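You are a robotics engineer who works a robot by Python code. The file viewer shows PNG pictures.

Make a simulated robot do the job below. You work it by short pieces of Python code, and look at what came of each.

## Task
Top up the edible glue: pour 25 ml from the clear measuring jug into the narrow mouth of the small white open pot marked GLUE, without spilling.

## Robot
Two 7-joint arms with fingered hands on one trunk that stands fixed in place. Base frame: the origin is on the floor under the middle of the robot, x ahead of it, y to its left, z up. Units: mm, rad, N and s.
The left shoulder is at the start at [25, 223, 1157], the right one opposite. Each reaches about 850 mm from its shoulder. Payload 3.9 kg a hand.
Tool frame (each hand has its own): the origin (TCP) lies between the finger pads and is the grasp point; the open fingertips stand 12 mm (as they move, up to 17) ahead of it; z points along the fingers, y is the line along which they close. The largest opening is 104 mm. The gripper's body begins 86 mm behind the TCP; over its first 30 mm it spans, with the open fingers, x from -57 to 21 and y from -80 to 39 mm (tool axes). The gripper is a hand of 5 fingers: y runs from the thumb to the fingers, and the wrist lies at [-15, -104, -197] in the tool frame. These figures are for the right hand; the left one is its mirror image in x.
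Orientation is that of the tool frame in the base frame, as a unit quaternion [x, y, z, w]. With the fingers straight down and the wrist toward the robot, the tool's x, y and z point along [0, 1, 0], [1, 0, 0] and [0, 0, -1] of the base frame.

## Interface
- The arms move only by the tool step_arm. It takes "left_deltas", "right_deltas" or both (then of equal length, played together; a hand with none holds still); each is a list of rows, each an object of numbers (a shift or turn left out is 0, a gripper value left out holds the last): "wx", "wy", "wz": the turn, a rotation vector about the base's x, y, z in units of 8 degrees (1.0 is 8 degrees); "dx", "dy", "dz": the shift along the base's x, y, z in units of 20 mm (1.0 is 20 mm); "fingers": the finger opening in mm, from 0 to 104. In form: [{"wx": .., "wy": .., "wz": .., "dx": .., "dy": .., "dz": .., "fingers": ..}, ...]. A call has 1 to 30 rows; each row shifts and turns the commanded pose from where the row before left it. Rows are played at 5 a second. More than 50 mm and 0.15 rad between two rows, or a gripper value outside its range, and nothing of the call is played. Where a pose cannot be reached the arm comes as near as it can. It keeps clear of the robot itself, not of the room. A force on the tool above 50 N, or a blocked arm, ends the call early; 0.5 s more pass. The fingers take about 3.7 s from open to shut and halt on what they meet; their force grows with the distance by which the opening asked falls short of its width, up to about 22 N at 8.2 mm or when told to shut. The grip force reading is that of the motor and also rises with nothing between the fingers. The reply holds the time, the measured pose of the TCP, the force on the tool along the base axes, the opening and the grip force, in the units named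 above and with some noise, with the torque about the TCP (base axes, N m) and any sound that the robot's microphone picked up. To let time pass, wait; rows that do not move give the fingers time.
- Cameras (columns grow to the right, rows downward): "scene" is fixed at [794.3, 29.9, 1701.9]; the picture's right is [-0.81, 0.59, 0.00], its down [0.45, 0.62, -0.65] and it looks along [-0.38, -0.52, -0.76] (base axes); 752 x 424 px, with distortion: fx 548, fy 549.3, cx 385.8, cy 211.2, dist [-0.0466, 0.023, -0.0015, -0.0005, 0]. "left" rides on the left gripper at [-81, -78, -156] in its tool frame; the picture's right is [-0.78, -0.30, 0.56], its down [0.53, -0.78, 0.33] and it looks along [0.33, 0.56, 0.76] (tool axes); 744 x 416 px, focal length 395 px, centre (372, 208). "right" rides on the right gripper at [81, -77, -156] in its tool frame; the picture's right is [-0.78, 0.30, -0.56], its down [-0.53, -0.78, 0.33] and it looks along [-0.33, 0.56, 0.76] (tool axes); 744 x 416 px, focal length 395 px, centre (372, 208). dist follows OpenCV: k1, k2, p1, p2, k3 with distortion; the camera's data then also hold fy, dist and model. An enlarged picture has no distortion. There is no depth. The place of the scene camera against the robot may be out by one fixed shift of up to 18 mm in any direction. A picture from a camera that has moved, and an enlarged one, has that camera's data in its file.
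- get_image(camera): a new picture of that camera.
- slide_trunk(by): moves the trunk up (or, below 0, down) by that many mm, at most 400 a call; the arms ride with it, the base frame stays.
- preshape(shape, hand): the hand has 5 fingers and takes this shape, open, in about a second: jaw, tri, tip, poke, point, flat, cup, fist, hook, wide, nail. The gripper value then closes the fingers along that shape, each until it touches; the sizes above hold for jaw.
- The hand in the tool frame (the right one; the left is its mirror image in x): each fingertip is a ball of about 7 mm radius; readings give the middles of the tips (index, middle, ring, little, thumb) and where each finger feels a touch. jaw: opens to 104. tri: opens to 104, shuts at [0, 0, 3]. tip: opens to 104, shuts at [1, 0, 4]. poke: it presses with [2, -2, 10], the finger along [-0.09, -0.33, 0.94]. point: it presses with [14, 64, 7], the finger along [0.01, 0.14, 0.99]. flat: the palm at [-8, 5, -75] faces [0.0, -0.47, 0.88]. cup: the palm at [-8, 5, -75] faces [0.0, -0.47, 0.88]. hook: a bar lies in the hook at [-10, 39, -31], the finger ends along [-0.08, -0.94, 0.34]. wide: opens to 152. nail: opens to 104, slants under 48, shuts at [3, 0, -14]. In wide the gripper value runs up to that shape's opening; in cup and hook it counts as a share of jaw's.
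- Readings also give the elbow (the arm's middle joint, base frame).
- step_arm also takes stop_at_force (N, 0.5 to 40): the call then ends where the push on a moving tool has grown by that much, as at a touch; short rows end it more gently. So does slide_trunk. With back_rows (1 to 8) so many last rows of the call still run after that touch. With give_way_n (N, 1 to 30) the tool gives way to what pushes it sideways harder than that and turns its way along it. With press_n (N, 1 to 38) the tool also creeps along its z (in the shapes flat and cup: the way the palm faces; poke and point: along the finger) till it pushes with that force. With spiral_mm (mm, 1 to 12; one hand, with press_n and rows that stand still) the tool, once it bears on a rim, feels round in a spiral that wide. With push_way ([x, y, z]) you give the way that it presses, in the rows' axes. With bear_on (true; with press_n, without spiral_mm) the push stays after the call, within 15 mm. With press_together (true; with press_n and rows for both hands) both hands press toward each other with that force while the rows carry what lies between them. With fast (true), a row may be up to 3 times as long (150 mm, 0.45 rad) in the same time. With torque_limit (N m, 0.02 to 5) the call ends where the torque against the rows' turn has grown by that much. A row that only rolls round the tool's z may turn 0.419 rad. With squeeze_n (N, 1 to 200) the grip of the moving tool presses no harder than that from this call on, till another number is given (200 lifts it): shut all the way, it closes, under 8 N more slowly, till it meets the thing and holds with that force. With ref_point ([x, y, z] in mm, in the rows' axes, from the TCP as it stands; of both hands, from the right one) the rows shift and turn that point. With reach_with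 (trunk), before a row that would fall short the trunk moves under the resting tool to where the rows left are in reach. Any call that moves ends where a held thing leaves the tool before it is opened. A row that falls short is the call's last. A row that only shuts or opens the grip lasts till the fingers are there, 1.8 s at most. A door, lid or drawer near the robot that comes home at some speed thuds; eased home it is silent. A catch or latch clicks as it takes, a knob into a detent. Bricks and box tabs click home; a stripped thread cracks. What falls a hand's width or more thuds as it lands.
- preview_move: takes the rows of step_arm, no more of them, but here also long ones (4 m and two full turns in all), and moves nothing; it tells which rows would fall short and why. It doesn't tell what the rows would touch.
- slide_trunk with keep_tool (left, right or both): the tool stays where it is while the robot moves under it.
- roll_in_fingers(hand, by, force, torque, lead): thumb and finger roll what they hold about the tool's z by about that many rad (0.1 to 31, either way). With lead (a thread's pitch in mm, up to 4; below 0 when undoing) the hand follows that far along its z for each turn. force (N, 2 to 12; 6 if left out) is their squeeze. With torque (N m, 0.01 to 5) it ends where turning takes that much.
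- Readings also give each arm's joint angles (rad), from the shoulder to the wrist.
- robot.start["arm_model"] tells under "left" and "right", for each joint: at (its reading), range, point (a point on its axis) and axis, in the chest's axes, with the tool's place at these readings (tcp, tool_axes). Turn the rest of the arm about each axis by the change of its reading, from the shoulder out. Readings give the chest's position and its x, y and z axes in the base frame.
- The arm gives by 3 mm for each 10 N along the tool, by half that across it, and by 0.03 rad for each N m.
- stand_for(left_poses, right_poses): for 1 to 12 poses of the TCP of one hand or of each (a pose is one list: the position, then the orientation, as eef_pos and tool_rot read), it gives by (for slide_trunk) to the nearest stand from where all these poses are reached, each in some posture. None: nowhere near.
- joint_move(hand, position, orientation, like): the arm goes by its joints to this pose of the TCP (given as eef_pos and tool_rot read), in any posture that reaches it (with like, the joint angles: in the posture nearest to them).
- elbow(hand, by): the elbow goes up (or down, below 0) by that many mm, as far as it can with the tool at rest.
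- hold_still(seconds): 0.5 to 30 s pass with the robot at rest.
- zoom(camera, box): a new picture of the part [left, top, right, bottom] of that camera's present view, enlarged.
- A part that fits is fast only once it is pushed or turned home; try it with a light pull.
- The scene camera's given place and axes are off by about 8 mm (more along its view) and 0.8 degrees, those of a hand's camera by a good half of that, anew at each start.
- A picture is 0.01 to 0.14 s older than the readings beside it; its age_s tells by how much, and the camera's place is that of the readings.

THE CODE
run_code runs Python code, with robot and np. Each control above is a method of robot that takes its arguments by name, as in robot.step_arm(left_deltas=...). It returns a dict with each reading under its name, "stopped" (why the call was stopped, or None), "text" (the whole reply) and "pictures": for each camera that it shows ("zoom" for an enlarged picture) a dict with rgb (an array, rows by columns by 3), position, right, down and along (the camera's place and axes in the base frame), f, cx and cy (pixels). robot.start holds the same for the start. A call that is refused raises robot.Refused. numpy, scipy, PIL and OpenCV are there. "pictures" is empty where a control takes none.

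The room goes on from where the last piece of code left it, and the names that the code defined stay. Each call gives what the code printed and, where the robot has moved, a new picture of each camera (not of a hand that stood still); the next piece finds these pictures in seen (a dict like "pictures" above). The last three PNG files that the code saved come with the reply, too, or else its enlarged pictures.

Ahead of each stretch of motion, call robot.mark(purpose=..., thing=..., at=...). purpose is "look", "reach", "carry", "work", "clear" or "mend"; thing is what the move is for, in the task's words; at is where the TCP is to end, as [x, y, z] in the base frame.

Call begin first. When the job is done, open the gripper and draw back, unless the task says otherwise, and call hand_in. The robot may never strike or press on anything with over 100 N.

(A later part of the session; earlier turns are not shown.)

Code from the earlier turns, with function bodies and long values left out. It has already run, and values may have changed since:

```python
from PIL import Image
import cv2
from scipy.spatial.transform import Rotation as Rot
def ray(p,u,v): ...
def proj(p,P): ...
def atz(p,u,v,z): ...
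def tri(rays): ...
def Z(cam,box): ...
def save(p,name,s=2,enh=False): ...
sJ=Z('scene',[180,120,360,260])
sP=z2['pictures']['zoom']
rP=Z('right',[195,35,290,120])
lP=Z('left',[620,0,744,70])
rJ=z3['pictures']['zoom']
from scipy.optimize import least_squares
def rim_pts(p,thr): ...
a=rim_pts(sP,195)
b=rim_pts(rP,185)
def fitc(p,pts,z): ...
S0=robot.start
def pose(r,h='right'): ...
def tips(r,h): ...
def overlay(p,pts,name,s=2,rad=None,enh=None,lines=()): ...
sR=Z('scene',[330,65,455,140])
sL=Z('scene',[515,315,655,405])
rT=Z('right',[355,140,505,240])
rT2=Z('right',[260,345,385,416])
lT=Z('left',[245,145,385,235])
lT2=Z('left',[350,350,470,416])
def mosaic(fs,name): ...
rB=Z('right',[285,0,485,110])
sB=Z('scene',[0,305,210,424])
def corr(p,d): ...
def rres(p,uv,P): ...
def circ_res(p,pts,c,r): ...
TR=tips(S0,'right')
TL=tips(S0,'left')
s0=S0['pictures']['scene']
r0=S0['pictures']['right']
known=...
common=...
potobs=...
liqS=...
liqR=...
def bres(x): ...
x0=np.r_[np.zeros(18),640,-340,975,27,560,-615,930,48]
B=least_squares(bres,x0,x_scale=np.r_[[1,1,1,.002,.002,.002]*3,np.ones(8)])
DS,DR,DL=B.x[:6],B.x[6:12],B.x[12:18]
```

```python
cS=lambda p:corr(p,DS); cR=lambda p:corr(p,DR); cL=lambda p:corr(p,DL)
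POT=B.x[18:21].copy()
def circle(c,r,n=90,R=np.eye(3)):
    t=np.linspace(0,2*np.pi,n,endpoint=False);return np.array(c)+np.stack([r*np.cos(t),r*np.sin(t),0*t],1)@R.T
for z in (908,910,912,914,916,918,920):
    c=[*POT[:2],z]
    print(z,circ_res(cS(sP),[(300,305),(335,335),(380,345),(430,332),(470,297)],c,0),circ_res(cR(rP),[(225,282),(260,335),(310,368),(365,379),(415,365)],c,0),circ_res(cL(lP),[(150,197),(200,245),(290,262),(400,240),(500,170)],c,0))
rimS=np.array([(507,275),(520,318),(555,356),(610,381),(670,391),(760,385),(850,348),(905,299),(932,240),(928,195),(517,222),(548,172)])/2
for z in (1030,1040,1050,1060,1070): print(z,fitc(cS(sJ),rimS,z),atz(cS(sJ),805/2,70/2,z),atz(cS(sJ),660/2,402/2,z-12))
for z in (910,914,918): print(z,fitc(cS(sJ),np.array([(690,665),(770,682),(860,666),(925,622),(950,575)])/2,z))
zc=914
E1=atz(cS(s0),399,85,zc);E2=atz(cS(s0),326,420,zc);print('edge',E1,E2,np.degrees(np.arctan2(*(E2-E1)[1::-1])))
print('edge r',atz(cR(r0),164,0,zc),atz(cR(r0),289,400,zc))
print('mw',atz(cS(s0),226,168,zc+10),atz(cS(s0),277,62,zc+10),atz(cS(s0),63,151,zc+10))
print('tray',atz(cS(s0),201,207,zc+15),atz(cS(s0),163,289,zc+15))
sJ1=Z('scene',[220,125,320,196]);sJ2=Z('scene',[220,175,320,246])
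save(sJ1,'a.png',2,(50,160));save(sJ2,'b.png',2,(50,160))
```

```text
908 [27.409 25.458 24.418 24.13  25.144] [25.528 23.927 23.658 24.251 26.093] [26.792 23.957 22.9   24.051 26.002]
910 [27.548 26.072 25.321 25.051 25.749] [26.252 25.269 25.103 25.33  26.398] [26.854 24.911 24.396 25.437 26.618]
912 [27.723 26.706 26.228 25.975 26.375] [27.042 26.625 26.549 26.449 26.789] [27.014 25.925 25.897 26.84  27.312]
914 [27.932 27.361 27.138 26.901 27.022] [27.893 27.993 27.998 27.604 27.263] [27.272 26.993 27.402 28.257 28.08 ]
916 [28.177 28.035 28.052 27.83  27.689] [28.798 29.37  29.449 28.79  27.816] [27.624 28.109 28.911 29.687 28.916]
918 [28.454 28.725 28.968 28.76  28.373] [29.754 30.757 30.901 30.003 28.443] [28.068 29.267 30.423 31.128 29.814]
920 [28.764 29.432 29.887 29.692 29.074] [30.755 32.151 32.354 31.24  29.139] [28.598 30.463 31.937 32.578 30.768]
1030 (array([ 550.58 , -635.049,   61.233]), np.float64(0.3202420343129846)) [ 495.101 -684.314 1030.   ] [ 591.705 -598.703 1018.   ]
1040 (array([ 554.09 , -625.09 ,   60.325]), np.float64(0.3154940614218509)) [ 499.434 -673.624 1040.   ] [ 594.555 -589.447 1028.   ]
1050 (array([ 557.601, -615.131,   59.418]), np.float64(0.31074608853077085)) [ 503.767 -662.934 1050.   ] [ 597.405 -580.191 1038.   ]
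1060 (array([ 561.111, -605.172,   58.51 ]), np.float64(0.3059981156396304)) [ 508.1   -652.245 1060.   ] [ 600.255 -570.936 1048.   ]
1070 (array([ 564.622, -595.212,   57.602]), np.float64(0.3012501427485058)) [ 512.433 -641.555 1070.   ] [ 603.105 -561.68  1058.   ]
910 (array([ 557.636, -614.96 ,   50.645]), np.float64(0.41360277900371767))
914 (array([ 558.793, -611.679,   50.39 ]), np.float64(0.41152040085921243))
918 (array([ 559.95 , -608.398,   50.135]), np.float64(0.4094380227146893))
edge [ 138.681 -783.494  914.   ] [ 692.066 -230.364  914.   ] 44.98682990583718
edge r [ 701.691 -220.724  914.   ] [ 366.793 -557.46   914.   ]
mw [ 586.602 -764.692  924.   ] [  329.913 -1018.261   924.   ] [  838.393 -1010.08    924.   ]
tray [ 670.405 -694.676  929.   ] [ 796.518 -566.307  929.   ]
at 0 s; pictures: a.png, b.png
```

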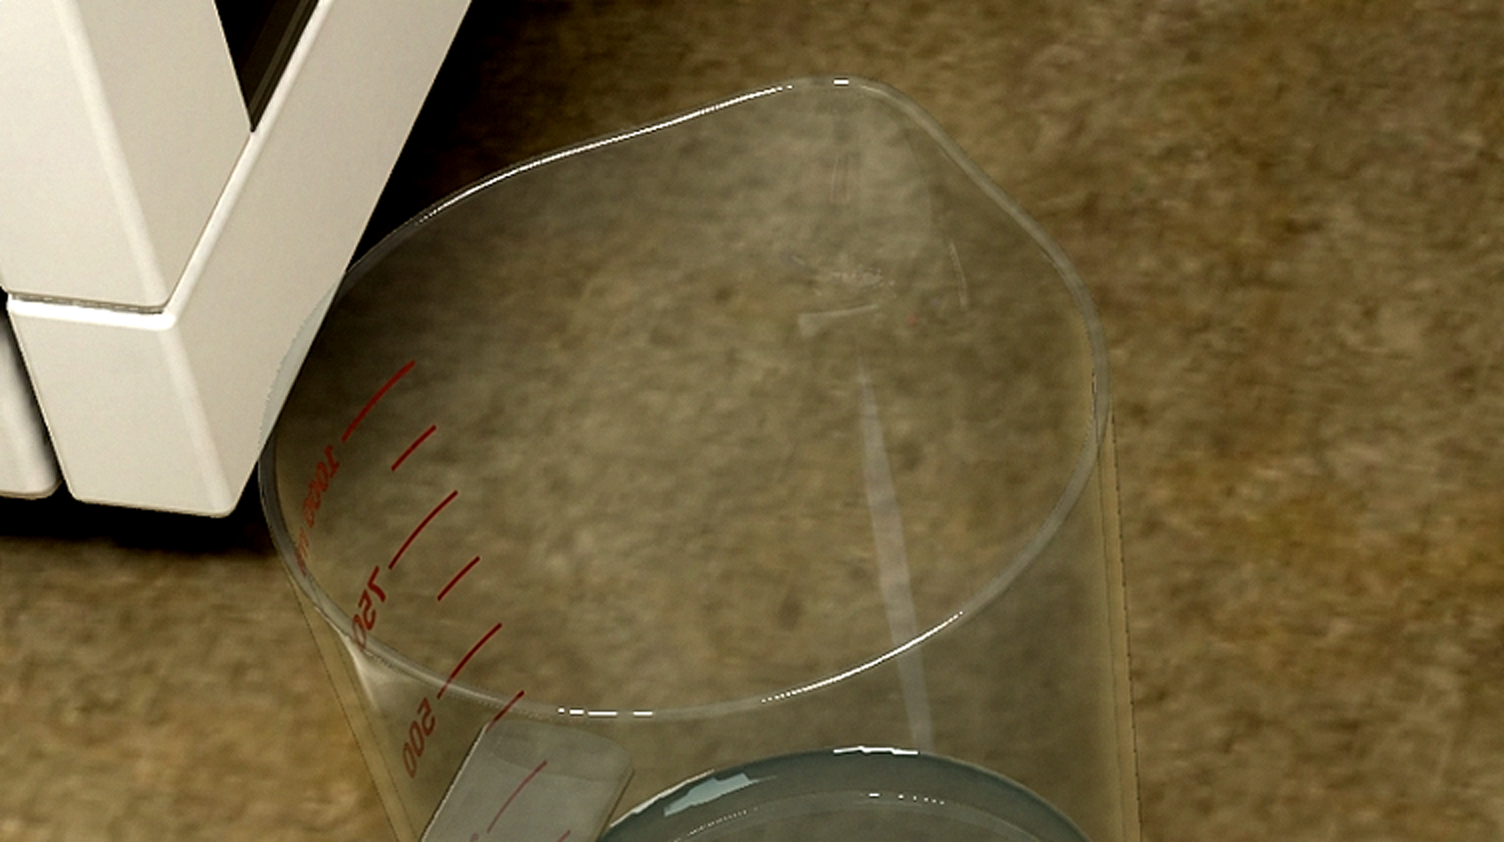

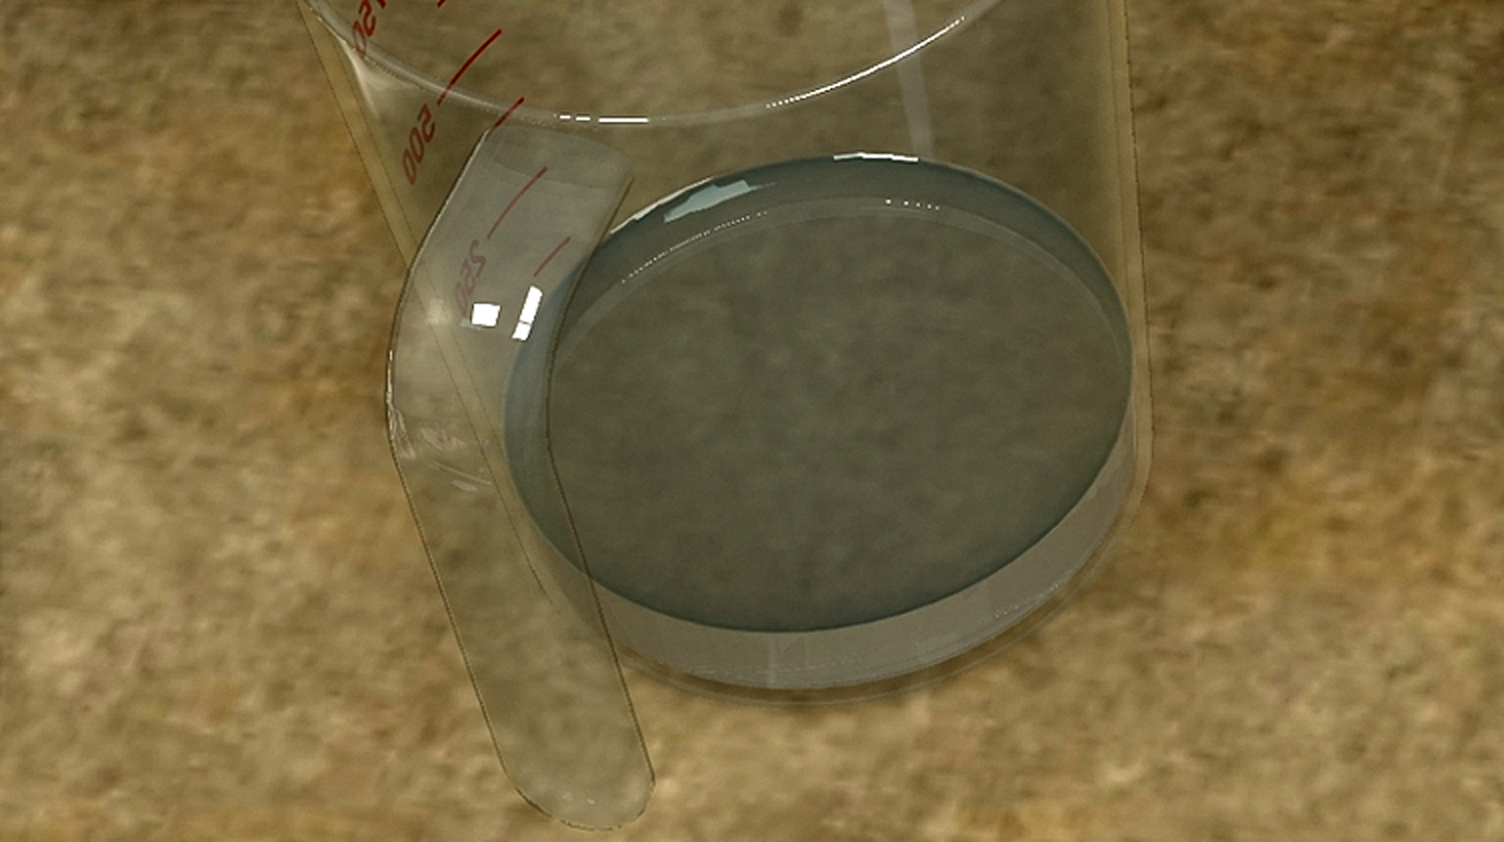

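```python
ZC=914.;JUG=np.array([559.,-611.,ZC]);SPAZ=-138.5
def az(a): a=np.radians(a);return np.array([np.cos(a),np.sin(a),0])
UP=np.array([0,0,1.])
def Rside(a):
    z=az(a);x=UP;return np.stack([x,np.cross(z,x),z],1)
def Rz(a): return Rot.from_rotvec(UP*np.radians(a)).as_matrix()
def row(p0,R0,p1,R1,f=None):
    w=Rot.from_matrix(R1@R0.T).as_rotvec()/np.radians(8);d=(np.array(p1)-p0)/20
    r=dict(wx=float(w[0]),wy=float(w[1]),wz=float(w[2]),dx=float(d[0]),dy=float(d[1]),dz=float(d[2]))
    if f is not None:r['fingers']=float(f)
    return r
def rows_of(ps): return [row(*ps[i],*ps[i+1]) for i in range(len(ps)-1)]
def plan(al,paz,hg=78):
    Rg=Rside(al);pg=JUG+UP*hg+az(al)*7
    lip=JUG+UP*140+az(SPAZ)*72;lt=Rg.T@(lip-pg)
    out=[(pg-az(al)*110+UP*15,Rg),(pg,Rg),(pg+UP*60,Rg)]
    for th,h,back in [(0,130,40),(30,75,25),(60,25,5),(70,12,3),(84,12,3)]:
        R=Rot.from_rotvec(az(paz+90)*np.radians(th)).as_matrix()@Rz(paz-SPAZ)@Rg
        out.append((POT+UP*h-az(paz)*back-R@lt,R))
    return out
for paz in (-100,-75,-50):
    ps=plan(-22,paz)
    r=robot.preview_move(right_deltas=rows_of([pose(S0)]+ps));print(paz,r['text'],[k for k in r])
    print([p.round() for p,R in ps])
```

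```text
-100 every row is in reach
right fingertips at the last pose, as now bent (base frame): [[694.0, -288.0, 998.0], [699.0, -272.0, 995.0], [698.0, -255.0, 992.0], [683.0, -238.0, 984.0], [645.0, -262.0, 1101.0]] ['stopped', 'text', 'every row is in reach', 'right fingertips at the last pose, as now bent (base frame)', 'pictures']
[array([ 464., -572., 1007.]), array([ 565., -614.,  992.]), array([ 565., -614., 1052.]), array([ 676., -231., 1034.]), array([ 677., -226., 1025.]), array([ 673., -250., 1025.]), array([ 671., -259., 1027.]), array([ 669., -273., 1046.])]
-75 every row is in reach
right fingertips at the last pose, as now bent (base frame): [[667.0, -274.0, 998.0], [664.0, -258.0, 995.0], [656.0, -243.0, 992.0], [635.0, -233.0, 984.0], [611.0, -272.0, 1101.0]] ['stopped', 'text', 'every row is in reach', 'right fingertips at the last pose, as now bent (base frame)', 'pictures']
[array([ 464., -572., 1007.]), array([ 565., -614.,  992.]), array([ 565., -614., 1052.]), array([ 626., -231., 1034.]), array([ 625., -225., 1025.]), array([ 631., -249., 1025.]), array([ 633., -258., 1027.]), array([ 637., -272., 1046.])]
-50 right hand would fall short: row 8 (row 8: joint 3, 7 at its end (1 is at the shoulder); short by 24.0 mm and 0.244 rad; another posture of the arm reaches the last pose; with reach_with the robot looks for a place from which the rows are in reach)
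right fingertips at the last pose, as now bent (base frame): [[637.0, -273.0, 998.0], [627.0, -260.0, 995.0], [613.0, -249.0, 992.0], [591.0, -250.0, 984.0], [585.0, -295.0, 1101.0]] ['stopped', 'text', 'right hand would fall short', 'right fingertips at the last pose, as now bent (base frame)', 'pictures']
[array([ 464., -572., 1007.]), array([ 565., -614.,  992.]), array([ 565., -614., 1052.]), array([ 581., -251., 1034.]), array([ 577., -247., 1025.]), array([ 593., -266., 1025.]), array([ 599., -273., 1027.]), array([ 608., -284., 1046.])]
at 0 s; pictures: scene
```

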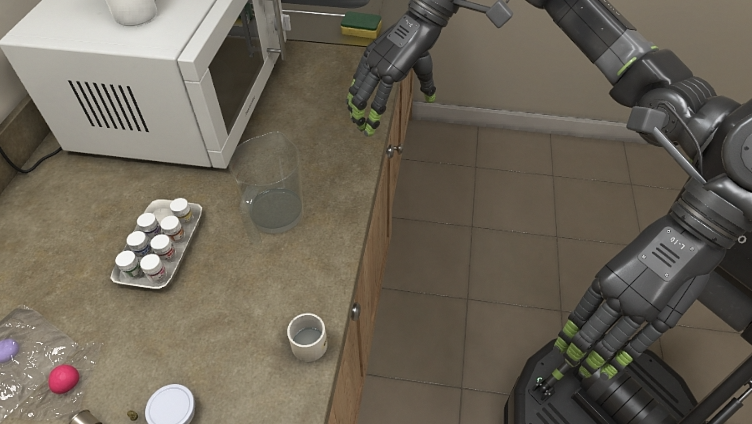

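```python
AM=S0['arm_model']['right'];q_at=np.array(AM['at']);RNG=np.array(AM['range'])
def fk(q,r=S0):
    C=np.array(r['chest axes']).T;c=np.array(r['chest position'])
    R=np.eye(3);t=np.zeros(3);pts=[]
    for i in range(7):
        P=np.array(AM['point'][i]);pts.append(c+C@(R@P+t))
        Ri=Rot.from_rotvec(np.array(AM['axis'][i])*(q[i]-q_at[i])).as_matrix()
        t=t+R@(P-Ri@P);R=R@Ri
    return c+C@(R@np.array(AM['tcp'])+t),C@R@np.array(AM['tool_axes']).T,pts
def ik(p,R,q0):
    def f(q):
        pp,RR,_=fk(q);return np.r_[pp-p,200*Rot.from_matrix(RR@R.T).as_rotvec(),1.0*(q-q0)]
    s=least_squares(f,np.clip(q0,RNG[:,0]+1e-3,RNG[:,1]-1e-3),bounds=(RNG[:,0],RNG[:,1]));return s.x,np.linalg.norm(s.fun[:6])
def interp(A,B_,t):
    return A[0]+(B_[0]-A[0])*t,Rot.from_rotvec(Rot.from_matrix(B_[1]@A[1].T).as_rotvec()*t).as_matrix()@A[1]
for paz in (-100,-75):
    q=q_at.copy();ps=[pose(S0)]+plan(-22,paz)
    for i in range(len(ps)-1):
        for t in np.linspace(0,1,9)[1:]: q,e=ik(*interp(ps[i],ps[i+1],t),q)
        print(paz,i,q.round(2),round(e,1),fk(q)[2][3].round(),fk(q)[2][5].round())
sP6=Z('scene',[260,300,355,371])
save(sP6,'a.png',2,(60,170));save(rP,'b.png',2,(50,140))
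```

```text
-100 0 [ 2.45  1.9  -2.57  2.13 -0.14 -1.21  3.  ] 69.8 [ -28. -536. 1075.] [ 261. -448. 1060.]
-100 1 [ 0.4   0.82 -0.24  1.5  -0.65 -1.14  3.  ] 0.0 [ 120. -460.  952.] [ 422. -443.  977.]
-100 2 [ 0.46  0.88 -0.21  1.59 -0.54 -1.2   2.86] 0.0 [ 128. -472.  970.] [ 422. -443. 1037.]
-100 3 [ 0.7   0.44 -0.63  1.66 -0.62 -1.05  2.72] 0.0 [ 220. -351.  926.] [ 457. -187. 1019.]
-100 4 [ 0.61  0.25 -0.42  1.64 -0.61 -0.96  3.  ] 0.0 [ 208. -296.  895.] [ 459. -175. 1014.]
-100 5 [ 0.52 -0.03 -0.06  1.67 -0.47 -0.8   3.  ] 0.0 [ 191. -212.  875.] [ 456. -196. 1022.]
-100 6 [ 0.53 -0.1   0.04  1.69 -0.38 -0.78  3.  ] 0.0 [ 192. -192.  876.] [ 454. -205. 1027.]
-100 7 [ 0.57 -0.18  0.16  1.73 -0.25 -0.82  3.  ] 0.0 [ 202. -168.  886.] [ 452. -219. 1050.]
-75 0 [ 2.45  1.9  -2.57  2.13 -0.14 -1.21  3.  ] 69.8 [ -28. -536. 1075.] [ 261. -448. 1060.]
-75 1 [ 0.4   0.82 -0.24  1.5  -0.65 -1.14  3.  ] 0.0 [ 120. -460.  952.] [ 422. -443.  977.]
-75 2 [ 0.46  0.88 -0.21  1.59 -0.54 -1.2   2.86] 0.0 [ 128. -472.  970.] [ 422. -443. 1037.]
-75 3 [ 0.58  0.78 -0.59  1.84 -0.26 -0.6   2.7 ] 0.0 [ 161. -445.  957.] [ 409. -283. 1019.]
-75 4 [ 0.51  0.67 -0.49  1.86 -0.07 -0.64  2.93] 0.0 [ 156. -420.  930.] [ 406. -271. 1014.]
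-75 5 [ 0.45  0.57 -0.29  1.83  0.28 -0.65  3.  ] 0.0 [ 151. -395.  908.] [ 411. -292. 1022.]
-75 6 [ 0.44  0.52 -0.21  1.83  0.4  -0.67  3.  ] 0.0 [ 151. -383.  900.] [ 414. -300. 1027.]
-75 7 [ 0.46  0.43 -0.08  1.83  0.57 -0.79  3.  ] 0.0 [ 163. -360.  893.] [ 418. -315. 1050.]
at 0 s; pictures: a.png, b.png
```

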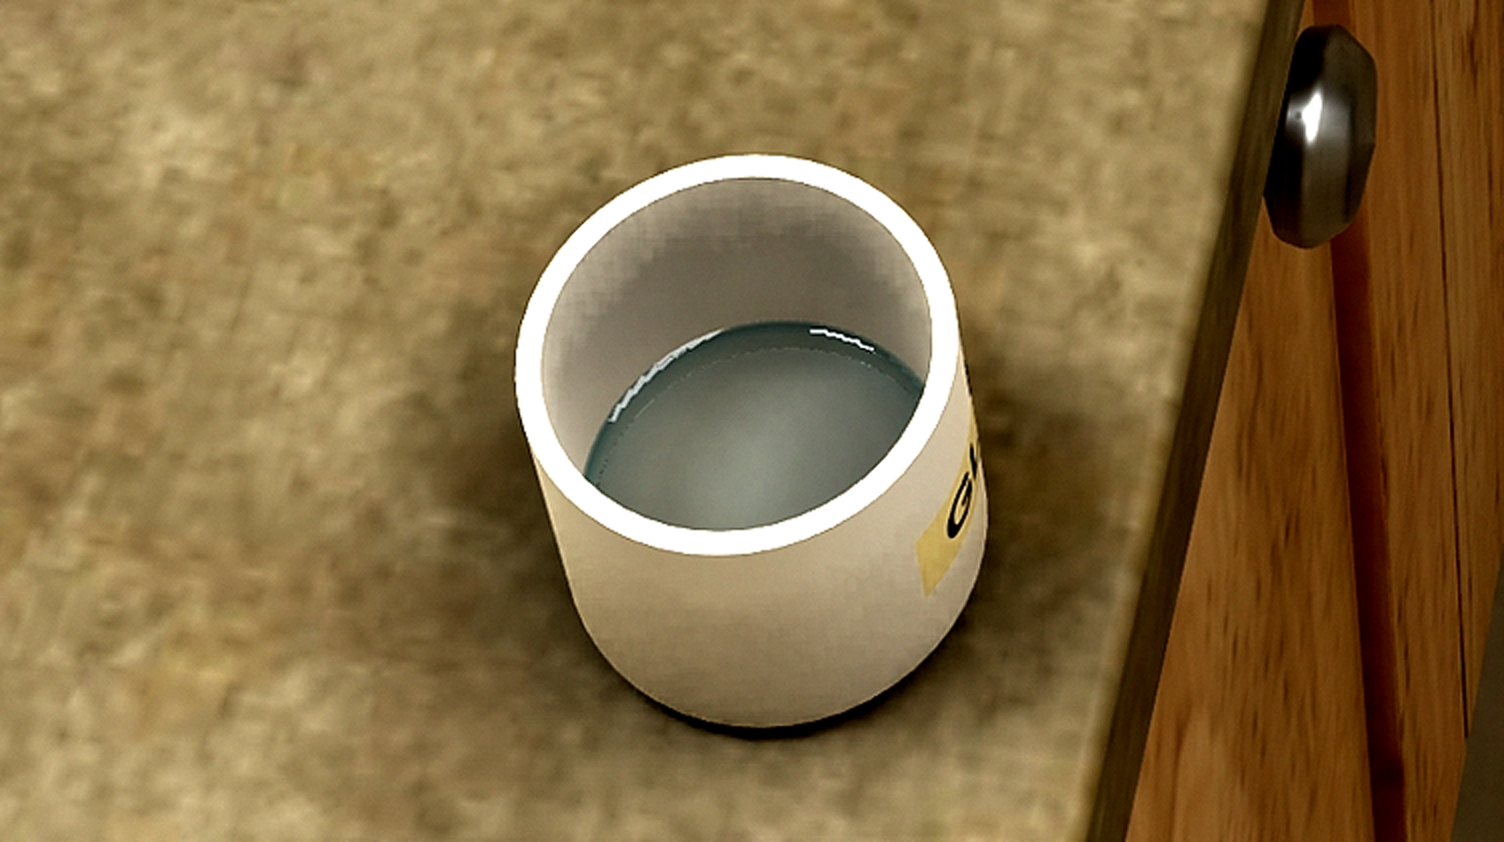

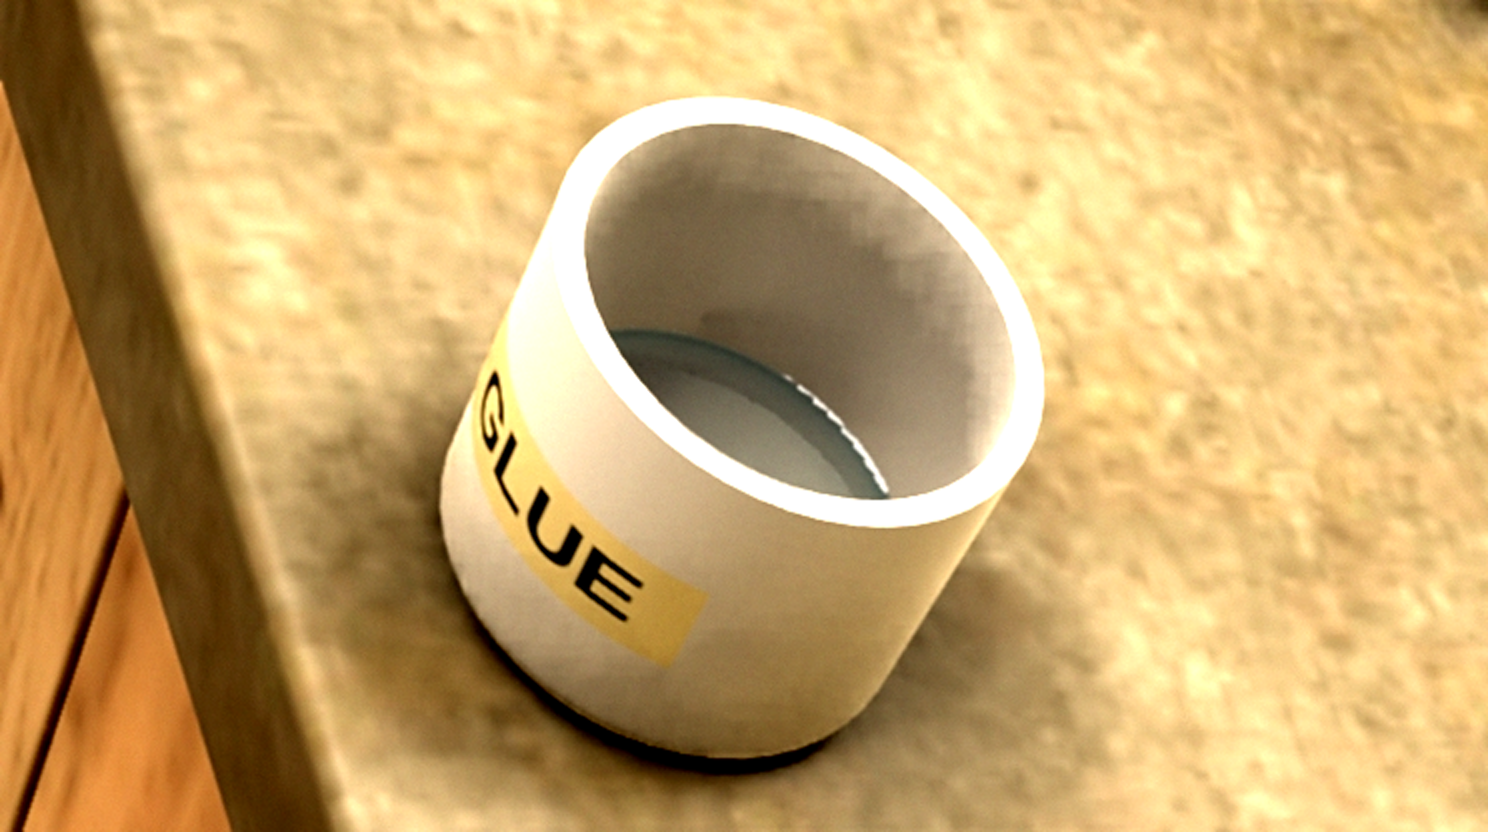

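```python
def wrap(a): return (a+np.pi)%(2*np.pi)-np.pi
def swivel(q,r=S0):
    _,_,P=fk(q,r);s,e,w=P[1],P[3],P[5];n=(w-s)/np.linalg.norm(w-s)
    d=-UP+n*(UP@n);d/=np.linalg.norm(d);o=np.cross(d,n)
    return np.degrees(np.arctan2((e-s)@o,(e-s)@d))
def iks(p,R,sw,q0,r=S0):
    def f(q):
        pp,RR,_=fk(q,r);return np.r_[pp-p,200*Rot.from_matrix(RR@R.T).as_rotvec(),3*(swivel(q,r)-sw)]
    s=least_squares(f,q0);return s.x,np.linalg.norm(s.fun)
print('start swivel',swivel(q_at))
qg=np.array([0.4,0.82,-0.24,1.5,-0.65,-1.14,3.])
def show(p,R,lab):
    for sw in (5,25,45,70):
        q,e=iks(p,R,sw,qg)
        if q[5]>0:q[4]+=np.pi;q[5]*=-1;q[6]+=np.pi
        q[4]=wrap(q[4]);q[6]=q[6]%(2*np.pi)
        print(lab,sw,q.round(2),round(e,1))
for al in (-22,-5):
    ps=plan(al,-75)
    show(*ps[0],f'al{al} pre');show(*ps[1],f'al{al} grasp')
    for paz in (-130,-100,-70,-45):
        ps=plan(al,paz);show(*ps[3],f'  paz{paz} t0');show(*ps[7],f'  paz{paz} t84')
```

```text
start swivel 83.1536827202992
al-22 pre 5 [ 0.18  0.16  0.49  1.97 -0.77 -0.8   2.26] 0.0
al-22 pre 25 [ 0.07  0.42  0.31  1.97 -0.76 -1.01  2.53] 0.0
al-22 pre 45 [-0.    0.69  0.14  1.97 -0.7  -1.21  2.78] 0.0
al-22 pre 70 [-0.01  1.04 -0.12  1.97 -0.55 -1.43  3.09] 0.0
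al-22 grasp 5 [ 0.45  0.28  0.4   1.5  -0.95 -0.7   2.49] 0.0
al-22 grasp 25 [ 0.38  0.5   0.16  1.5  -0.85 -0.9   2.7 ] 0.0
al-22 grasp 45 [ 0.38  0.72 -0.1   1.5  -0.72 -1.07  2.91] 0.0
al-22 grasp 70 [ 0.51  1.   -0.54  1.5  -0.52 -1.25  3.18] 0.0
  paz-130 t0 5 [ 0.87 -0.11 -0.22  1.05 -1.35 -1.15  2.81] 0.0
  paz-130 t0 25 [ 0.93  0.05 -0.52  1.05 -1.07 -1.32  2.88] 0.0
  paz-130 t0 45 [ 1.03  0.18 -0.84  1.05 -0.79 -1.47  2.99] 0.0
  paz-130 t0 70 [ 1.22  0.28 -1.27  1.05 -0.42 -1.6   3.18] 0.0
  paz-130 t84 5 [ 0.82 -0.07 -0.19  1.25 -1.   -1.11  3.98] 0.0
  paz-130 t84 25 [ 0.89  0.12 -0.48  1.25 -0.77 -1.28  4.13] 0.0
  paz-130 t84 45 [ 1.    0.28 -0.79  1.25 -0.53 -1.41  4.3 ] 0.0
  paz-130 t84 70 [ 1.22  0.41 -1.23  1.25 -0.21 -1.5   4.55] 0.0
  paz-100 t0 5 [ 0.53  0.02 -0.14  1.66 -0.73 -0.74  2.24] 0.0
  paz-100 t0 25 [ 0.59  0.26 -0.39  1.66 -0.69 -0.92  2.52] 0.0
  paz-100 t0 45 [ 0.73  0.47 -0.69  1.66 -0.6  -1.08  2.77] 0.0
  paz-100 t0 70 [ 1.02  0.66 -1.16  1.66 -0.44 -1.24  3.09] 0.0
  paz-100 t84 5 [ 0.56  0.06 -0.07  1.73 -0.27 -0.88  3.33] 0.0
  paz-100 t84 25 [ 0.61  0.31 -0.32  1.73 -0.25 -0.95  3.67] 0.0
  paz-100 t84 45 [ 0.73  0.54 -0.61  1.73 -0.22 -1.02  3.99] 0.0
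  paz-100 t84 70 [ 1.03  0.75 -1.09  1.73 -0.14 -1.08  4.38] 0.0
  paz-70 t0 5 [ 0.39  0.14  0.14  1.85  0.57 -0.68  1.2 ] 0.0
  paz-70 t0 25 [ 0.38  0.41 -0.08  1.85  0.4  -0.54  1.64] 0.0
  paz-70 t0 45 [ 0.44  0.67 -0.34  1.85  0.09 -0.47  2.22] 0.0
  paz-70 t0 70 [ 0.7   0.95 -0.81  1.85 -0.34 -0.52  2.99] 0.0
  paz-70 t84 5 [ 0.48  0.19  0.2   1.81  0.73 -1.    2.56] 0.0
  paz-70 t84 25 [ 0.45  0.45 -0.03  1.81  0.76 -0.8   2.83] 0.0
  paz-70 t84 45 [ 0.5   0.71 -0.28  1.81  0.72 -0.61  3.16] 0.0
  paz-70 t84 70 [ 0.75  1.   -0.76  1.81  0.42 -0.41  3.78] 0.0
  paz-45 t0 5 [ 0.45  0.26  0.36  1.67  1.32 -1.08  0.65] 0.0
  paz-45 t0 25 [ 0.38  0.5   0.13  1.67  1.52 -0.81  0.7 ] 0.0
  paz-45 t0 45 [ 0.38  0.75 -0.11  1.67  1.77 -0.54  0.67] 0.0
  paz-45 t0 70 [ 0.54  1.04 -0.54  1.67  2.47 -0.25  0.22] 0.0
  paz-45 t84 5 [ 0.57  0.31  0.35  1.57  1.29 -1.35  2.14] 0.0
  paz-45 t84 25 [ 0.51  0.55  0.12  1.57  1.51 -1.1   2.18] 0.0
  paz-45 t84 45 [ 0.51  0.78 -0.14  1.57  1.76 -0.84  2.17] 0.0
  paz-45 t84 70 [ 0.69  1.06 -0.61  1.57  2.21 -0.55  1.96] 0.0
al-5 pre 5 [ 0.16  0.21  0.76  1.93  0.08 -0.58  1.59] 0.0
al-5 pre 25 [-0.03  0.42  0.6   1.93 -0.19 -0.6   2.12] 0.0
al-5 pre 45 [-0.19  0.66  0.47  1.93 -0.39 -0.68  2.6 ] 0.0
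al-5 pre 70 [-0.39  0.98  0.35  1.93 -0.51 -0.85  3.08] 0.0
al-5 grasp 5 [ 0.38  0.31  0.54  1.55 -0.28 -0.45  1.9 ] 0.0
al-5 grasp 25 [ 0.28  0.53  0.33  1.55 -0.48 -0.54  2.4 ] 0.0
al-5 grasp 45 [ 0.21  0.75  0.11  1.55 -0.55 -0.67  2.79] 0.0
al-5 grasp 70 [ 0.25  1.05 -0.25  1.55 -0.54 -0.84  3.18] 0.0
  paz-130 t0 5 [ 0.73 -0.02 -0.16  1.32 -1.08 -0.85  2.57] 0.0
  paz-130 t0 25 [ 0.79  0.17 -0.45  1.32 -0.9  -1.03  2.72] 0.0
  paz-130 t0 45 [ 0.91  0.34 -0.76  1.32 -0.7  -1.19  2.89] 0.0
  paz-130 t0 70 [ 1.14  0.48 -1.21  1.32 -0.44 -1.34  3.14] 0.0
  paz-130 t84 5 [ 0.75 -0.05 -0.19  1.16 -1.4  -0.88  4.33] 0.0
  paz-130 t84 25 [ 0.81  0.12 -0.49  1.16 -1.15 -1.07  4.4 ] 0.0
  paz-130 t84 45 [ 0.93  0.27 -0.81  1.16 -0.9  -1.24  4.51] 0.0
  paz-130 t84 70 [ 1.13  0.39 -1.25  1.16 -0.59 -1.41  4.7 ] 0.0
  paz-100 t0 5 [ 0.51  0.09 -0.    1.68 -0.04 -0.57  1.69] 0.0
  paz-100 t0 25 [ 0.54  0.34 -0.25  1.68 -0.22 -0.61  2.17] 0.0
  paz-100 t0 45 [ 0.65  0.57 -0.55  1.68 -0.35 -0.68  2.6 ] 0.0
  paz-100 t0 70 [ 0.93  0.79 -1.03  1.68 -0.41 -0.81  3.07] 0.0
  paz-100 t84 5 [ 0.48  0.06 -0.05  1.61 -0.5  -0.41  3.56] 0.0
  paz-100 t84 25 [ 0.52  0.3  -0.32  1.61 -0.68 -0.56  4.02] 0.0
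  paz-100 t84 45 [ 0.64  0.52 -0.62  1.61 -0.71 -0.73  4.36] 0.0
  paz-100 t84 70 [ 0.92  0.72 -1.09  1.61 -0.65 -0.94  4.7 ] 0.0
  paz-70 t0 5 [ 0.48  0.21  0.24  1.67  1.12 -0.87  0.77] 0.0
  paz-70 t0 25 [ 0.45  0.45  0.    1.67  1.23 -0.63  0.92] 0.0
  paz-70 t0 45 [ 0.49  0.7  -0.27  1.67  1.3  -0.37  1.09] 0.0
  paz-70 t0 70 [ 0.71  0.97 -0.74  1.67  0.8  -0.06  1.88] 0.0
  paz-70 t84 5 [ 0.41  0.16  0.2   1.68  1.16 -0.66  2.15] 0.0
  paz-70 t84 25 [ 0.38  0.41 -0.03  1.68  1.2  -0.41  2.35] 0.0
  paz-70 t84 45 [ 0.43  0.66 -0.3   1.68  1.   -0.16  2.79] 0.0
  paz-70 t84 70 [ 0.66  0.93 -0.78  1.68 -1.1  -0.2   5.18] 0.0
  paz-45 t0 5 [ 0.61  0.33  0.33  1.38  1.55 -1.34  0.46] 0.0
  paz-45 t0 25 [ 0.57  0.54  0.08  1.38  1.83 -1.11  0.43] 0.0
  paz-45 t0 45 [ 0.58  0.75 -0.21  1.38  2.15 -0.9   0.32] 0.0
  paz-45 t0 70 [ 0.76  0.99 -0.7   1.38  2.69 -0.71  0.02] 0.0
  paz-45 t84 5 [ 0.52  0.28  0.35  1.44  1.62 -1.19  1.86] 0.0
  paz-45 t84 25 [ 0.46  0.5   0.1   1.44  1.9  -0.95  1.8 ] 0.0
  paz-45 t84 45 [ 0.47  0.72 -0.18  1.44  2.26 -0.74  1.65] 0.0
  paz-45 t84 70 [ 0.64  0.97 -0.64  1.44  2.91 -0.58  1.24] 0.0
at 0 s; pictures: none, as the robot has not moved
```

```python
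AL=-18.;PAZ=-50.
ps=plan(AL,PAZ,hg=80)
Rg=ps[1][1];pg=ps[1][0];ppre=pg-az(AL)*95+UP*15
qpre,e=iks(ppre,Rg,22,qg);print(ppre,qpre,e)
T=np.array([[6,86,-14],[-43,80,-35],[0,-85,-14],[-58,0,-100],[81,-77,-156]])
for t in np.linspace(0,1,11):
    q=q_at+(qpre-q_at)*t;p,R,P=fk(q);W=p+T@R.T
    print(round(t,1),p.round(),'dist jug',np.linalg.norm((W-JUG)[:,:2],axis=1).round(),'z',W[:,2].round(),'elb',P[3].round())
show(*ps[1],'grasp');show(*ps[3],'t0');show(*ps[7],'t84')
a6=rim_pts(sP6,185)
print(fitc(cS(sP6),a6[0]+.5,POT[2]),fitc(cS(sP6),a6[1]+.5,POT[2]))
def hitcyl(p,u,v,c,r):
    o,d=ray(p,u,v);oo=(o-c)[:2];dd=d[:2]
    A=dd@dd;Bq=oo@dd;C=oo@oo-r*r;t=(-Bq+np.sqrt(max(Bq*Bq-A*C,0)))/A;return o+d*t
cin=fitc(cS(sP6),a6[1]+.5,POT[2])[0]
for u,v in [(585,466),(609,415),(660,362),(720,330),(787,320),(860,335),(920,381)]:
    print(hitcyl(cS(sP6),u/2,v/2,np.r_[cin[:2],0],cin[2]-.13))
```

```text
[ 475.307 -583.807 1009.   ] [ 0.097  0.397  0.385  1.929 -0.668 -0.876  2.436] 9.747846634250692e-12
0.0 [ 395. -455. 1180.] dist jug [180. 141. 294. 191. 338.] z [1194. 1215. 1194. 1280. 1336.] elb [  22. -537. 1253.]
0.1 [ 428. -481. 1155.] dist jug [126.  96. 261. 169. 300.] z [1179. 1195. 1160. 1250. 1308.] elb [  33. -547. 1208.]
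0.2 [ 458. -505. 1133.] dist jug [ 80.  63. 228. 155. 266.] z [1165. 1174. 1130. 1218. 1283.] elb [  43. -551. 1162.]
0.3 [ 484. -526. 1113.] dist jug [ 40.  50. 197. 147. 236.] z [1151. 1152. 1103. 1184. 1260.] elb [  52. -548. 1115.]
0.4 [ 504. -545. 1095.] dist jug [  9.  57. 171. 145. 214.] z [1136. 1127. 1080. 1148. 1238.] elb [  58. -538. 1069.]
0.5 [ 516. -562. 1079.] dist jug [ 25.  73. 149. 146. 198.] z [1119. 1101. 1062. 1112. 1216.] elb [  62. -521. 1025.]
0.6 [ 522. -576. 1064.] dist jug [ 50.  89. 133. 150. 193.] z [1100. 1073. 1048. 1076. 1193.] elb [  65. -498.  983.]
0.7 [ 519. -586. 1049.] dist jug [ 72. 104. 123. 155. 196.] z [1080. 1045. 1036. 1041. 1169.] elb [  65. -470.  945.]
0.8 [ 510. -591. 1035.] dist jug [ 92. 118. 119. 164. 209.] z [1058. 1017. 1026. 1008. 1143.] elb [  64. -436.  911.]
0.9 [ 495. -591. 1022.] dist jug [113. 132. 122. 174. 230.] z [1036.  990. 1017.  978. 1117.] elb [  61. -398.  882.]
1.0 [ 475. -584. 1009.] dist jug [133. 147. 133. 188. 256.] z [1015.  966. 1009.  951. 1090.] elb [  57. -357.  859.]
grasp 5 [ 0.43  0.28  0.43  1.53 -0.83 -0.63  2.39] 0.0
grasp 25 [ 0.35  0.5   0.2   1.53 -0.78 -0.82  2.65] 0.0
grasp 45 [ 0.33  0.73 -0.05  1.53 -0.69 -0.98  2.88] 0.0
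grasp 70 [ 0.45  1.01 -0.47  1.53 -0.52 -1.16  3.17] 0.0
t0 5 [ 0.46  0.25  0.33  1.68  1.29 -1.05  0.67] 0.0
t0 25 [ 0.4   0.49  0.11  1.68  1.48 -0.78  0.73] 0.0
t0 45 [ 0.41  0.74 -0.14  1.68  1.71 -0.51  0.73] 0.0
t0 70 [ 0.58  1.03 -0.58  1.68  2.41 -0.21  0.28] 0.0
t84 5 [ 0.52  0.28  0.34  1.61  1.28 -1.22  2.14] 0.0
t84 25 [ 0.47  0.52  0.11  1.61  1.48 -0.96  2.2 ] 0.0
t84 45 [ 0.47  0.76 -0.15  1.61  1.73 -0.7   2.19] 0.0
t84 70 [ 0.65  1.04 -0.61  1.61  2.23 -0.4   1.94] 0.0
(array([ 649.923, -343.788,   27.743]), np.float64(0.07480784505835936)) (array([ 649.921, -343.8  ,   25.021]), np.float64(0.0823989498219671))
[ 667.49  -361.432  926.502]
[ 661.178 -366.     926.419]
[ 651.782 -368.621  926.57 ]
[ 642.979 -367.703  927.049]
[ 634.97  -363.7    926.988]
[ 628.253 -356.049  926.925]
[ 625.142 -346.153  925.695]
at 0 s; pictures: none, as the robot has not moved
```

```python
ppre=pg-az(AL)*125+UP*45
qpre,e=iks(ppre,Rg,22,qg)
rim=np.vstack([circle(JUG+UP*140,60),JUG+UP*140+az(SPAZ)*73])
T=np.array([[6,86,-14],[-11,86,-12],[-28,86,-16],[-43,80,-35],[0,-85,-14],[-58,0,-100],[-50,50,-70]])
md=1e9
for t in np.linspace(0,1,41):
    p,R,P=fk(q_at+(qpre-q_at)*t);W=p+T@R.T;md=min(md,np.linalg.norm(W[:,None]-rim[None],axis=2).min())
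print(qpre,md)
assert md>50
robot.mark(purpose='reach',thing='clear measuring jug',at=pg.tolist())
r=robot.preshape(shape='wide',hand='right');print(r['text'])
r=robot.joint_move(hand='right',position=ppre.tolist(),orientation=Rot.from_matrix(Rg).as_quat().tolist(),like=qpre.tolist());print(r['text'])
```

```text
[ 0.056  0.395  0.437  2.08  -0.571 -0.954  2.323] 20.146106659900592
Traceback (most recent call last):
  File "code12", line 10, in <module>
    assert md>50
           ^^^^^
AssertionError
at 0 s; pictures: none, as the robot has not moved
```

```python
body=np.vstack([circle(JUG+UP*h,50.4+8.6*h/140) for h in range(20,141,20)]+[JUG+UP*140+az(SPAZ)*73])
for back,up,side in [(95,15,0),(125,45,0),(125,90,0),(125,120,0),(160,45,0),(160,80,0),(160,110,0),(190,80,0),(160,80,25),(160,100,40),(140,100,30)]:
    pp=pg-az(AL)*back+UP*up+az(AL+90)*side
    q,e=iks(pp,Rg,22,qg);md=1e9;L=0;last=None
    for t in np.linspace(0,1,41):
        p,R,P=fk(q_at+(q-q_at)*t);W=p+T@R.T;md=min(md,np.linalg.norm(W[:,None]-body[None],axis=2).min())
        if last is not None:L+=np.linalg.norm(p-last)
        last=p
    print(back,up,side,pp.round(),q.round(2),round(md),round(L))
```

```text
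95 15 0 [ 475. -584. 1009.] [ 0.1   0.4   0.39  1.93 -0.67 -0.88  2.44] 15 293
125 45 0 [ 447. -575. 1039.] [ 0.06  0.4   0.44  2.08 -0.57 -0.95  2.32] 21 271
125 90 0 [ 447. -575. 1084.] [ 0.13  0.46  0.44  2.13 -0.47 -1.07  2.22] 47 243
125 120 0 [ 447. -575. 1114.] [ 0.2   0.5   0.44  2.16 -0.42 -1.15  2.16] 69 229
160 45 0 [ 413. -564. 1039.] [-0.04  0.35  0.49  2.19 -0.54 -0.96  2.29] 16 283
160 80 0 [ 413. -564. 1074.] [ 0.02  0.4   0.5   2.24 -0.46 -1.06  2.21] 39 260
160 110 0 [ 413. -564. 1104.] [ 0.09  0.45  0.51  2.27 -0.4  -1.15  2.14] 62 244
190 80 0 [ 385. -554. 1074.] [-0.05  0.36  0.56  2.34 -0.43 -1.06  2.18] 39 274
160 80 25 [ 421. -540. 1074.] [ 0.04  0.39  0.42  2.27 -0.54 -1.12  2.24] 29 251
160 100 40 [ 426. -526. 1094.] [ 0.1   0.42  0.37  2.3  -0.54 -1.21  2.21] 39 237
140 100 30 [ 442. -541. 1094.] [ 0.14  0.44  0.37  2.22 -0.52 -1.17  2.21] 42 231
at 0 s; pictures: none, as the robot has not moved
```

```python
ppre=pg-az(AL)*120+UP*110
qpre,e=iks(ppre,Rg,22,qg)
robot.mark(purpose='reach',thing='clear measuring jug',at=pg.tolist())
r=robot.preshape(shape='wide',hand='right')
r=robot.joint_move(hand='right',position=ppre.tolist(),orientation=Rot.from_matrix(Rg).as_quat().tolist(),like=qpre.tolist());print(ppre,qpre,r['text'])
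```

```text
Traceback (most recent call last):
  File "code14", line 6, in <module>
    r=robot.joint_move(hand='right',position=ppre.tolist(),orientation=Rot.from_matrix(Rg).as_quat().tolist(),like=qpre.tolist());print(ppre,qpre,r['text'])
Refused: it found no way there; nothing moved
at 1 s; pictures: scene, right
```

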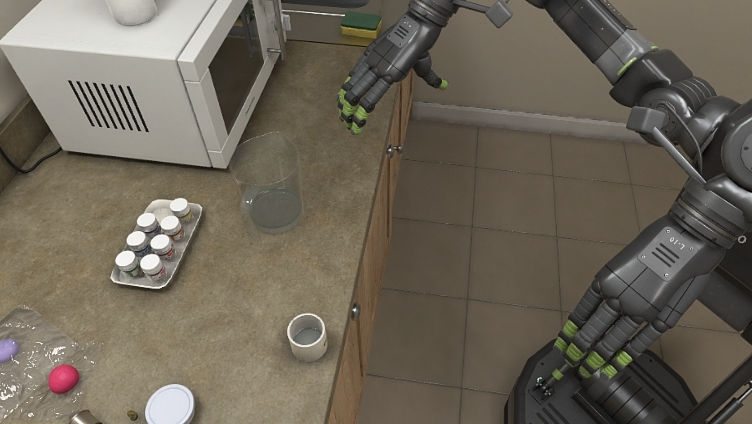

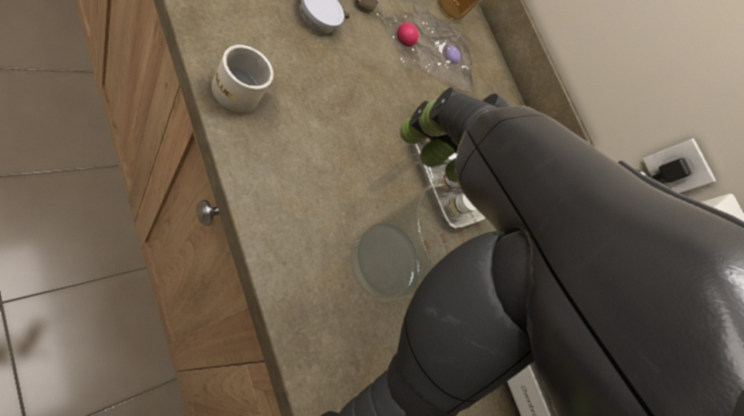

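```python
print(r['text'])
cur=pose(r)
pv=robot.preview_move(right_deltas=rows_of([cur,(ppre,Rg)]));print(pv['text'])
print(robot.stand_for(right_poses=[list(map(float,np.r_[p,Rot.from_matrix(R).as_quat()])) for p,R in [(ppre,Rg)]+ps[1:]])['text'])
pv=robot.preview_move(right_deltas=rows_of([cur,(ppre,Rg),(pg-az(AL)*70+UP*10,Rg)]+ps[1:]));print(pv['text'])
q=q_at.copy()
for t in np.linspace(0,1,41)[1:]:
    q,e=ik(*interp(cur,(ppre,Rg),t),q)
    if round(t*40)%4==0: print(round(t,2),q.round(2),round(e,1),round(swivel(q)),fk(q)[2][3].round(),fk(q)[2][5].round())
```

```text
time_s: 0.9
left_eef_pos: [434.1, -51.0, 1193.4]
left_tool_rot: [0.707, 0.707, 0.0, -0.001]
left_wrist_force: [-0.5, 0.2, -0.2]
left_moment: [-0.01, 0.01, 0.03]
left_finger_gap: 103.7
left_grip_force: 0.0
left_shape: jaw
left_fingertips: [[-6.1, 58.2, 2.9], [11.1, 59.1, 3.5], [27.8, 60.5, -0.3], [42.7, 56.9, -19.6], [0.1, -59.0, 2.2]]
left_joint angles: [1.923, 0.112, -1.147, 1.63, 1.227, -1.953, 1.379]
left_elbow: [334.2, 243.0, 1263.6]
right_eef_pos: [395.5, -457.5, 1178.0]
right_tool_rot: [0.707, 0.707, 0.0, -0.001]
right_wrist_force: [-0.3, -0.8, -0.4]
right_moment: [0.01, 0.0, 0.0]
right_finger_gap: 149.0
right_grip_force: 0.0
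right_shape: wide
right_fingertips: [[6.0, 81.5, -13.8], [-10.9, 80.0, -11.3], [-27.8, 79.4, -13.2], [-45.1, 73.6, -32.8], [0.2, -83.0, -14.4]]
right_joint angles: [0.281, 1.847, 0.255, 1.798, 1.782, -1.349, 0.295]
right_elbow: [20.7, -533.9, 1255.5]
trunk travel left (down, up): [-274.0, 118.0]
chest position: [-14.7, -2.8, 1158.7]
chest axes: [[0.9987, 0.0001, -0.0519], [0.0, 1.0, 0.0023], [0.0519, -0.0023, 0.9987]]
every row is in reach
right fingertips at the last pose, as now bent (base frame): [[413.0, -649.0, 1112.0], [415.0, -648.0, 1095.0], [413.0, -646.0, 1078.0], [396.0, -635.0, 1061.0], [463.0, -492.0, 1106.0]]
by: 0.0
every row is in reach
right fingertips at the last pose, as now bent (base frame): [[641.0, -276.0, 972.0], [630.0, -262.0, 973.0], [617.0, -252.0, 970.0], [592.0, -251.0, 963.0], [563.0, -314.0, 1112.0]]
0.1 [ 0.48  1.49  0.3   1.87  1.47 -1.54  0.45] 0.0 57 [  50. -550. 1147.] [ 267. -487. 1349.]
0.2 [ 0.4   1.25  0.55  1.95  1.24 -1.63  0.55] 0.0 40 [  73. -537. 1074.] [ 247. -495. 1319.]
0.3 [ 0.33  1.08  0.68  2.03  1.08 -1.6   0.64] 0.0 31 [  79. -518. 1024.] [ 230. -497. 1286.]
0.4 [ 0.29  0.93  0.75  2.11  0.92 -1.54  0.74] 0.0 25 [  82. -494.  981.] [ 220. -494. 1251.]
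0.5 [ 0.26  0.79  0.78  2.17  0.74 -1.45  0.85] 0.0 20 [  85. -465.  944.] [ 215. -486. 1217.]
0.6 [ 0.26  0.64  0.78  2.22  0.55 -1.35  0.97] 0.0 15 [  92. -430.  911.] [ 218. -474. 1184.]
0.7 [ 0.29  0.48  0.76  2.24  0.34 -1.25  1.08] 0.0 9 [ 106. -387.  885.] [ 228. -460. 1153.]
0.8 [ 0.35  0.32  0.73  2.23  0.12 -1.14  1.19] 0.0 2 [ 128. -338.  868.] [ 245. -444. 1127.]
0.9 [ 0.43  0.15  0.73  2.2  -0.11 -1.    1.31] 0.0 -8 [ 157. -284.  863.] [ 268. -429. 1105.]
1.0 [ 0.54 -0.02  0.76  2.13 -0.34 -0.85  1.45] 0.0 -20 [ 190. -230.  874.] [ 296. -416. 1089.]
at 1 s; pictures: scene
```

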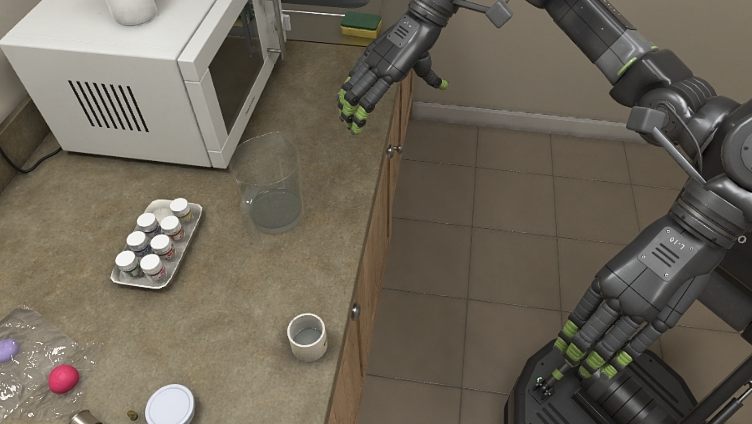

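```python
def ease(t): return t*t*(3-2*t)
CMD=[np.array([395.4,-457.5,1178.2]),Rot.from_quat([.7071,.7071,0,0]).as_matrix()]
LOG=[]
def brief(r):
    print('t',r['time_s'],'stopped',r['stopped'])
    for k in r:
        if k.startswith('right_') or k not in ('stopped','text','time_s','pictures') and not k.startswith('left_'): print(' ',k,r[k])
    p,R=pose(r);print('  err',p-CMD[0],np.degrees(Rot.from_matrix(R@CMD[1].T).as_rotvec()))
def play(path,fingers=None,**kw):
    global CMD,r
    rows=rows_of([tuple(CMD)]+list(path))
    if fingers is not None:
        for rw,f in zip(rows,np.broadcast_to(fingers,len(rows))): rw['fingers']=float(f)
    r=robot.step_arm(right_deltas=rows,**kw)
    CMD=list(path[-1]) if not r['stopped'] else list(pose(r))
    LOG.append(r);return r
def bez(P,t):
    P=[np.array(p,float) for p in P]
    while len(P)>1:P=[a_+(b_-a_)*t for a_,b_ in zip(P,P[1:])]
    return P[0]
p1=pg-az(AL)*105+UP*55
path=[]
N=26
for i in range(1,N+1):
    t=ease(i/N)
    path.append((bez([CMD[0],ppre+UP*15,p1],t),interp(CMD,(p1,Rg),ease(min(1,i/(N-2))))[1]))
print(min(np.linalg.norm((p+T@R.T)[:,None]-body[None],axis=2).min() for p,R in path))
pv=robot.preview_move(right_deltas=rows_of([tuple(CMD)]+path));print(pv['text'])
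assert 'every row' in pv['text']
robot.mark(purpose='reach',thing='clear measuring jug',at=pg.tolist())
r=play(path);brief(r)
```

```text
74.18909362586756
every row is in reach
right fingertips at the last pose, as now bent (base frame): [[428.0, -653.0, 1057.0], [430.0, -652.0, 1040.0], [427.0, -650.0, 1023.0], [411.0, -640.0, 1006.0], [477.0, -496.0, 1051.0]]
t 7.3 stopped None
  right_eef_pos [464.1, -578.6, 1050.7]
  right_tool_rot [0.7, -0.11, 0.697, 0.111]
  right_wrist_force [0.1, -0.3, 0.7]
  right_moment [-0.02, 0.05, -0.02]
  right_finger_gap 151.2
  right_grip_force 0.1
  right_shape wide
  right_fingertips [[6.4, 83.0, -13.8], [-11.3, 83.1, -12.7], [-28.2, 84.3, -16.4], [-45.8, 76.6, -35.9], [0.2, -84.0, -14.7]]
  right_joint angles [0.34, 0.07, 0.649, 2.042, -0.464, -0.759, 1.791]
  right_elbow [131.9, -257.5, 850.5]
  right joints allow a turn about the tool's z of [4.014, -5.411]
  trunk travel left (down, up) [-274.0, 118.0]
  chest position [-14.1, -2.3, 1158.0]
  chest axes [[0.9986, 0.0001, -0.0525], [0.0, 1.0, 0.0014], [0.0525, -0.0014, 0.9986]]
  err [-1.696  2.116  1.7  ] [-0.042  0.253  0.021]
at 7 s; pictures: scene, right
```

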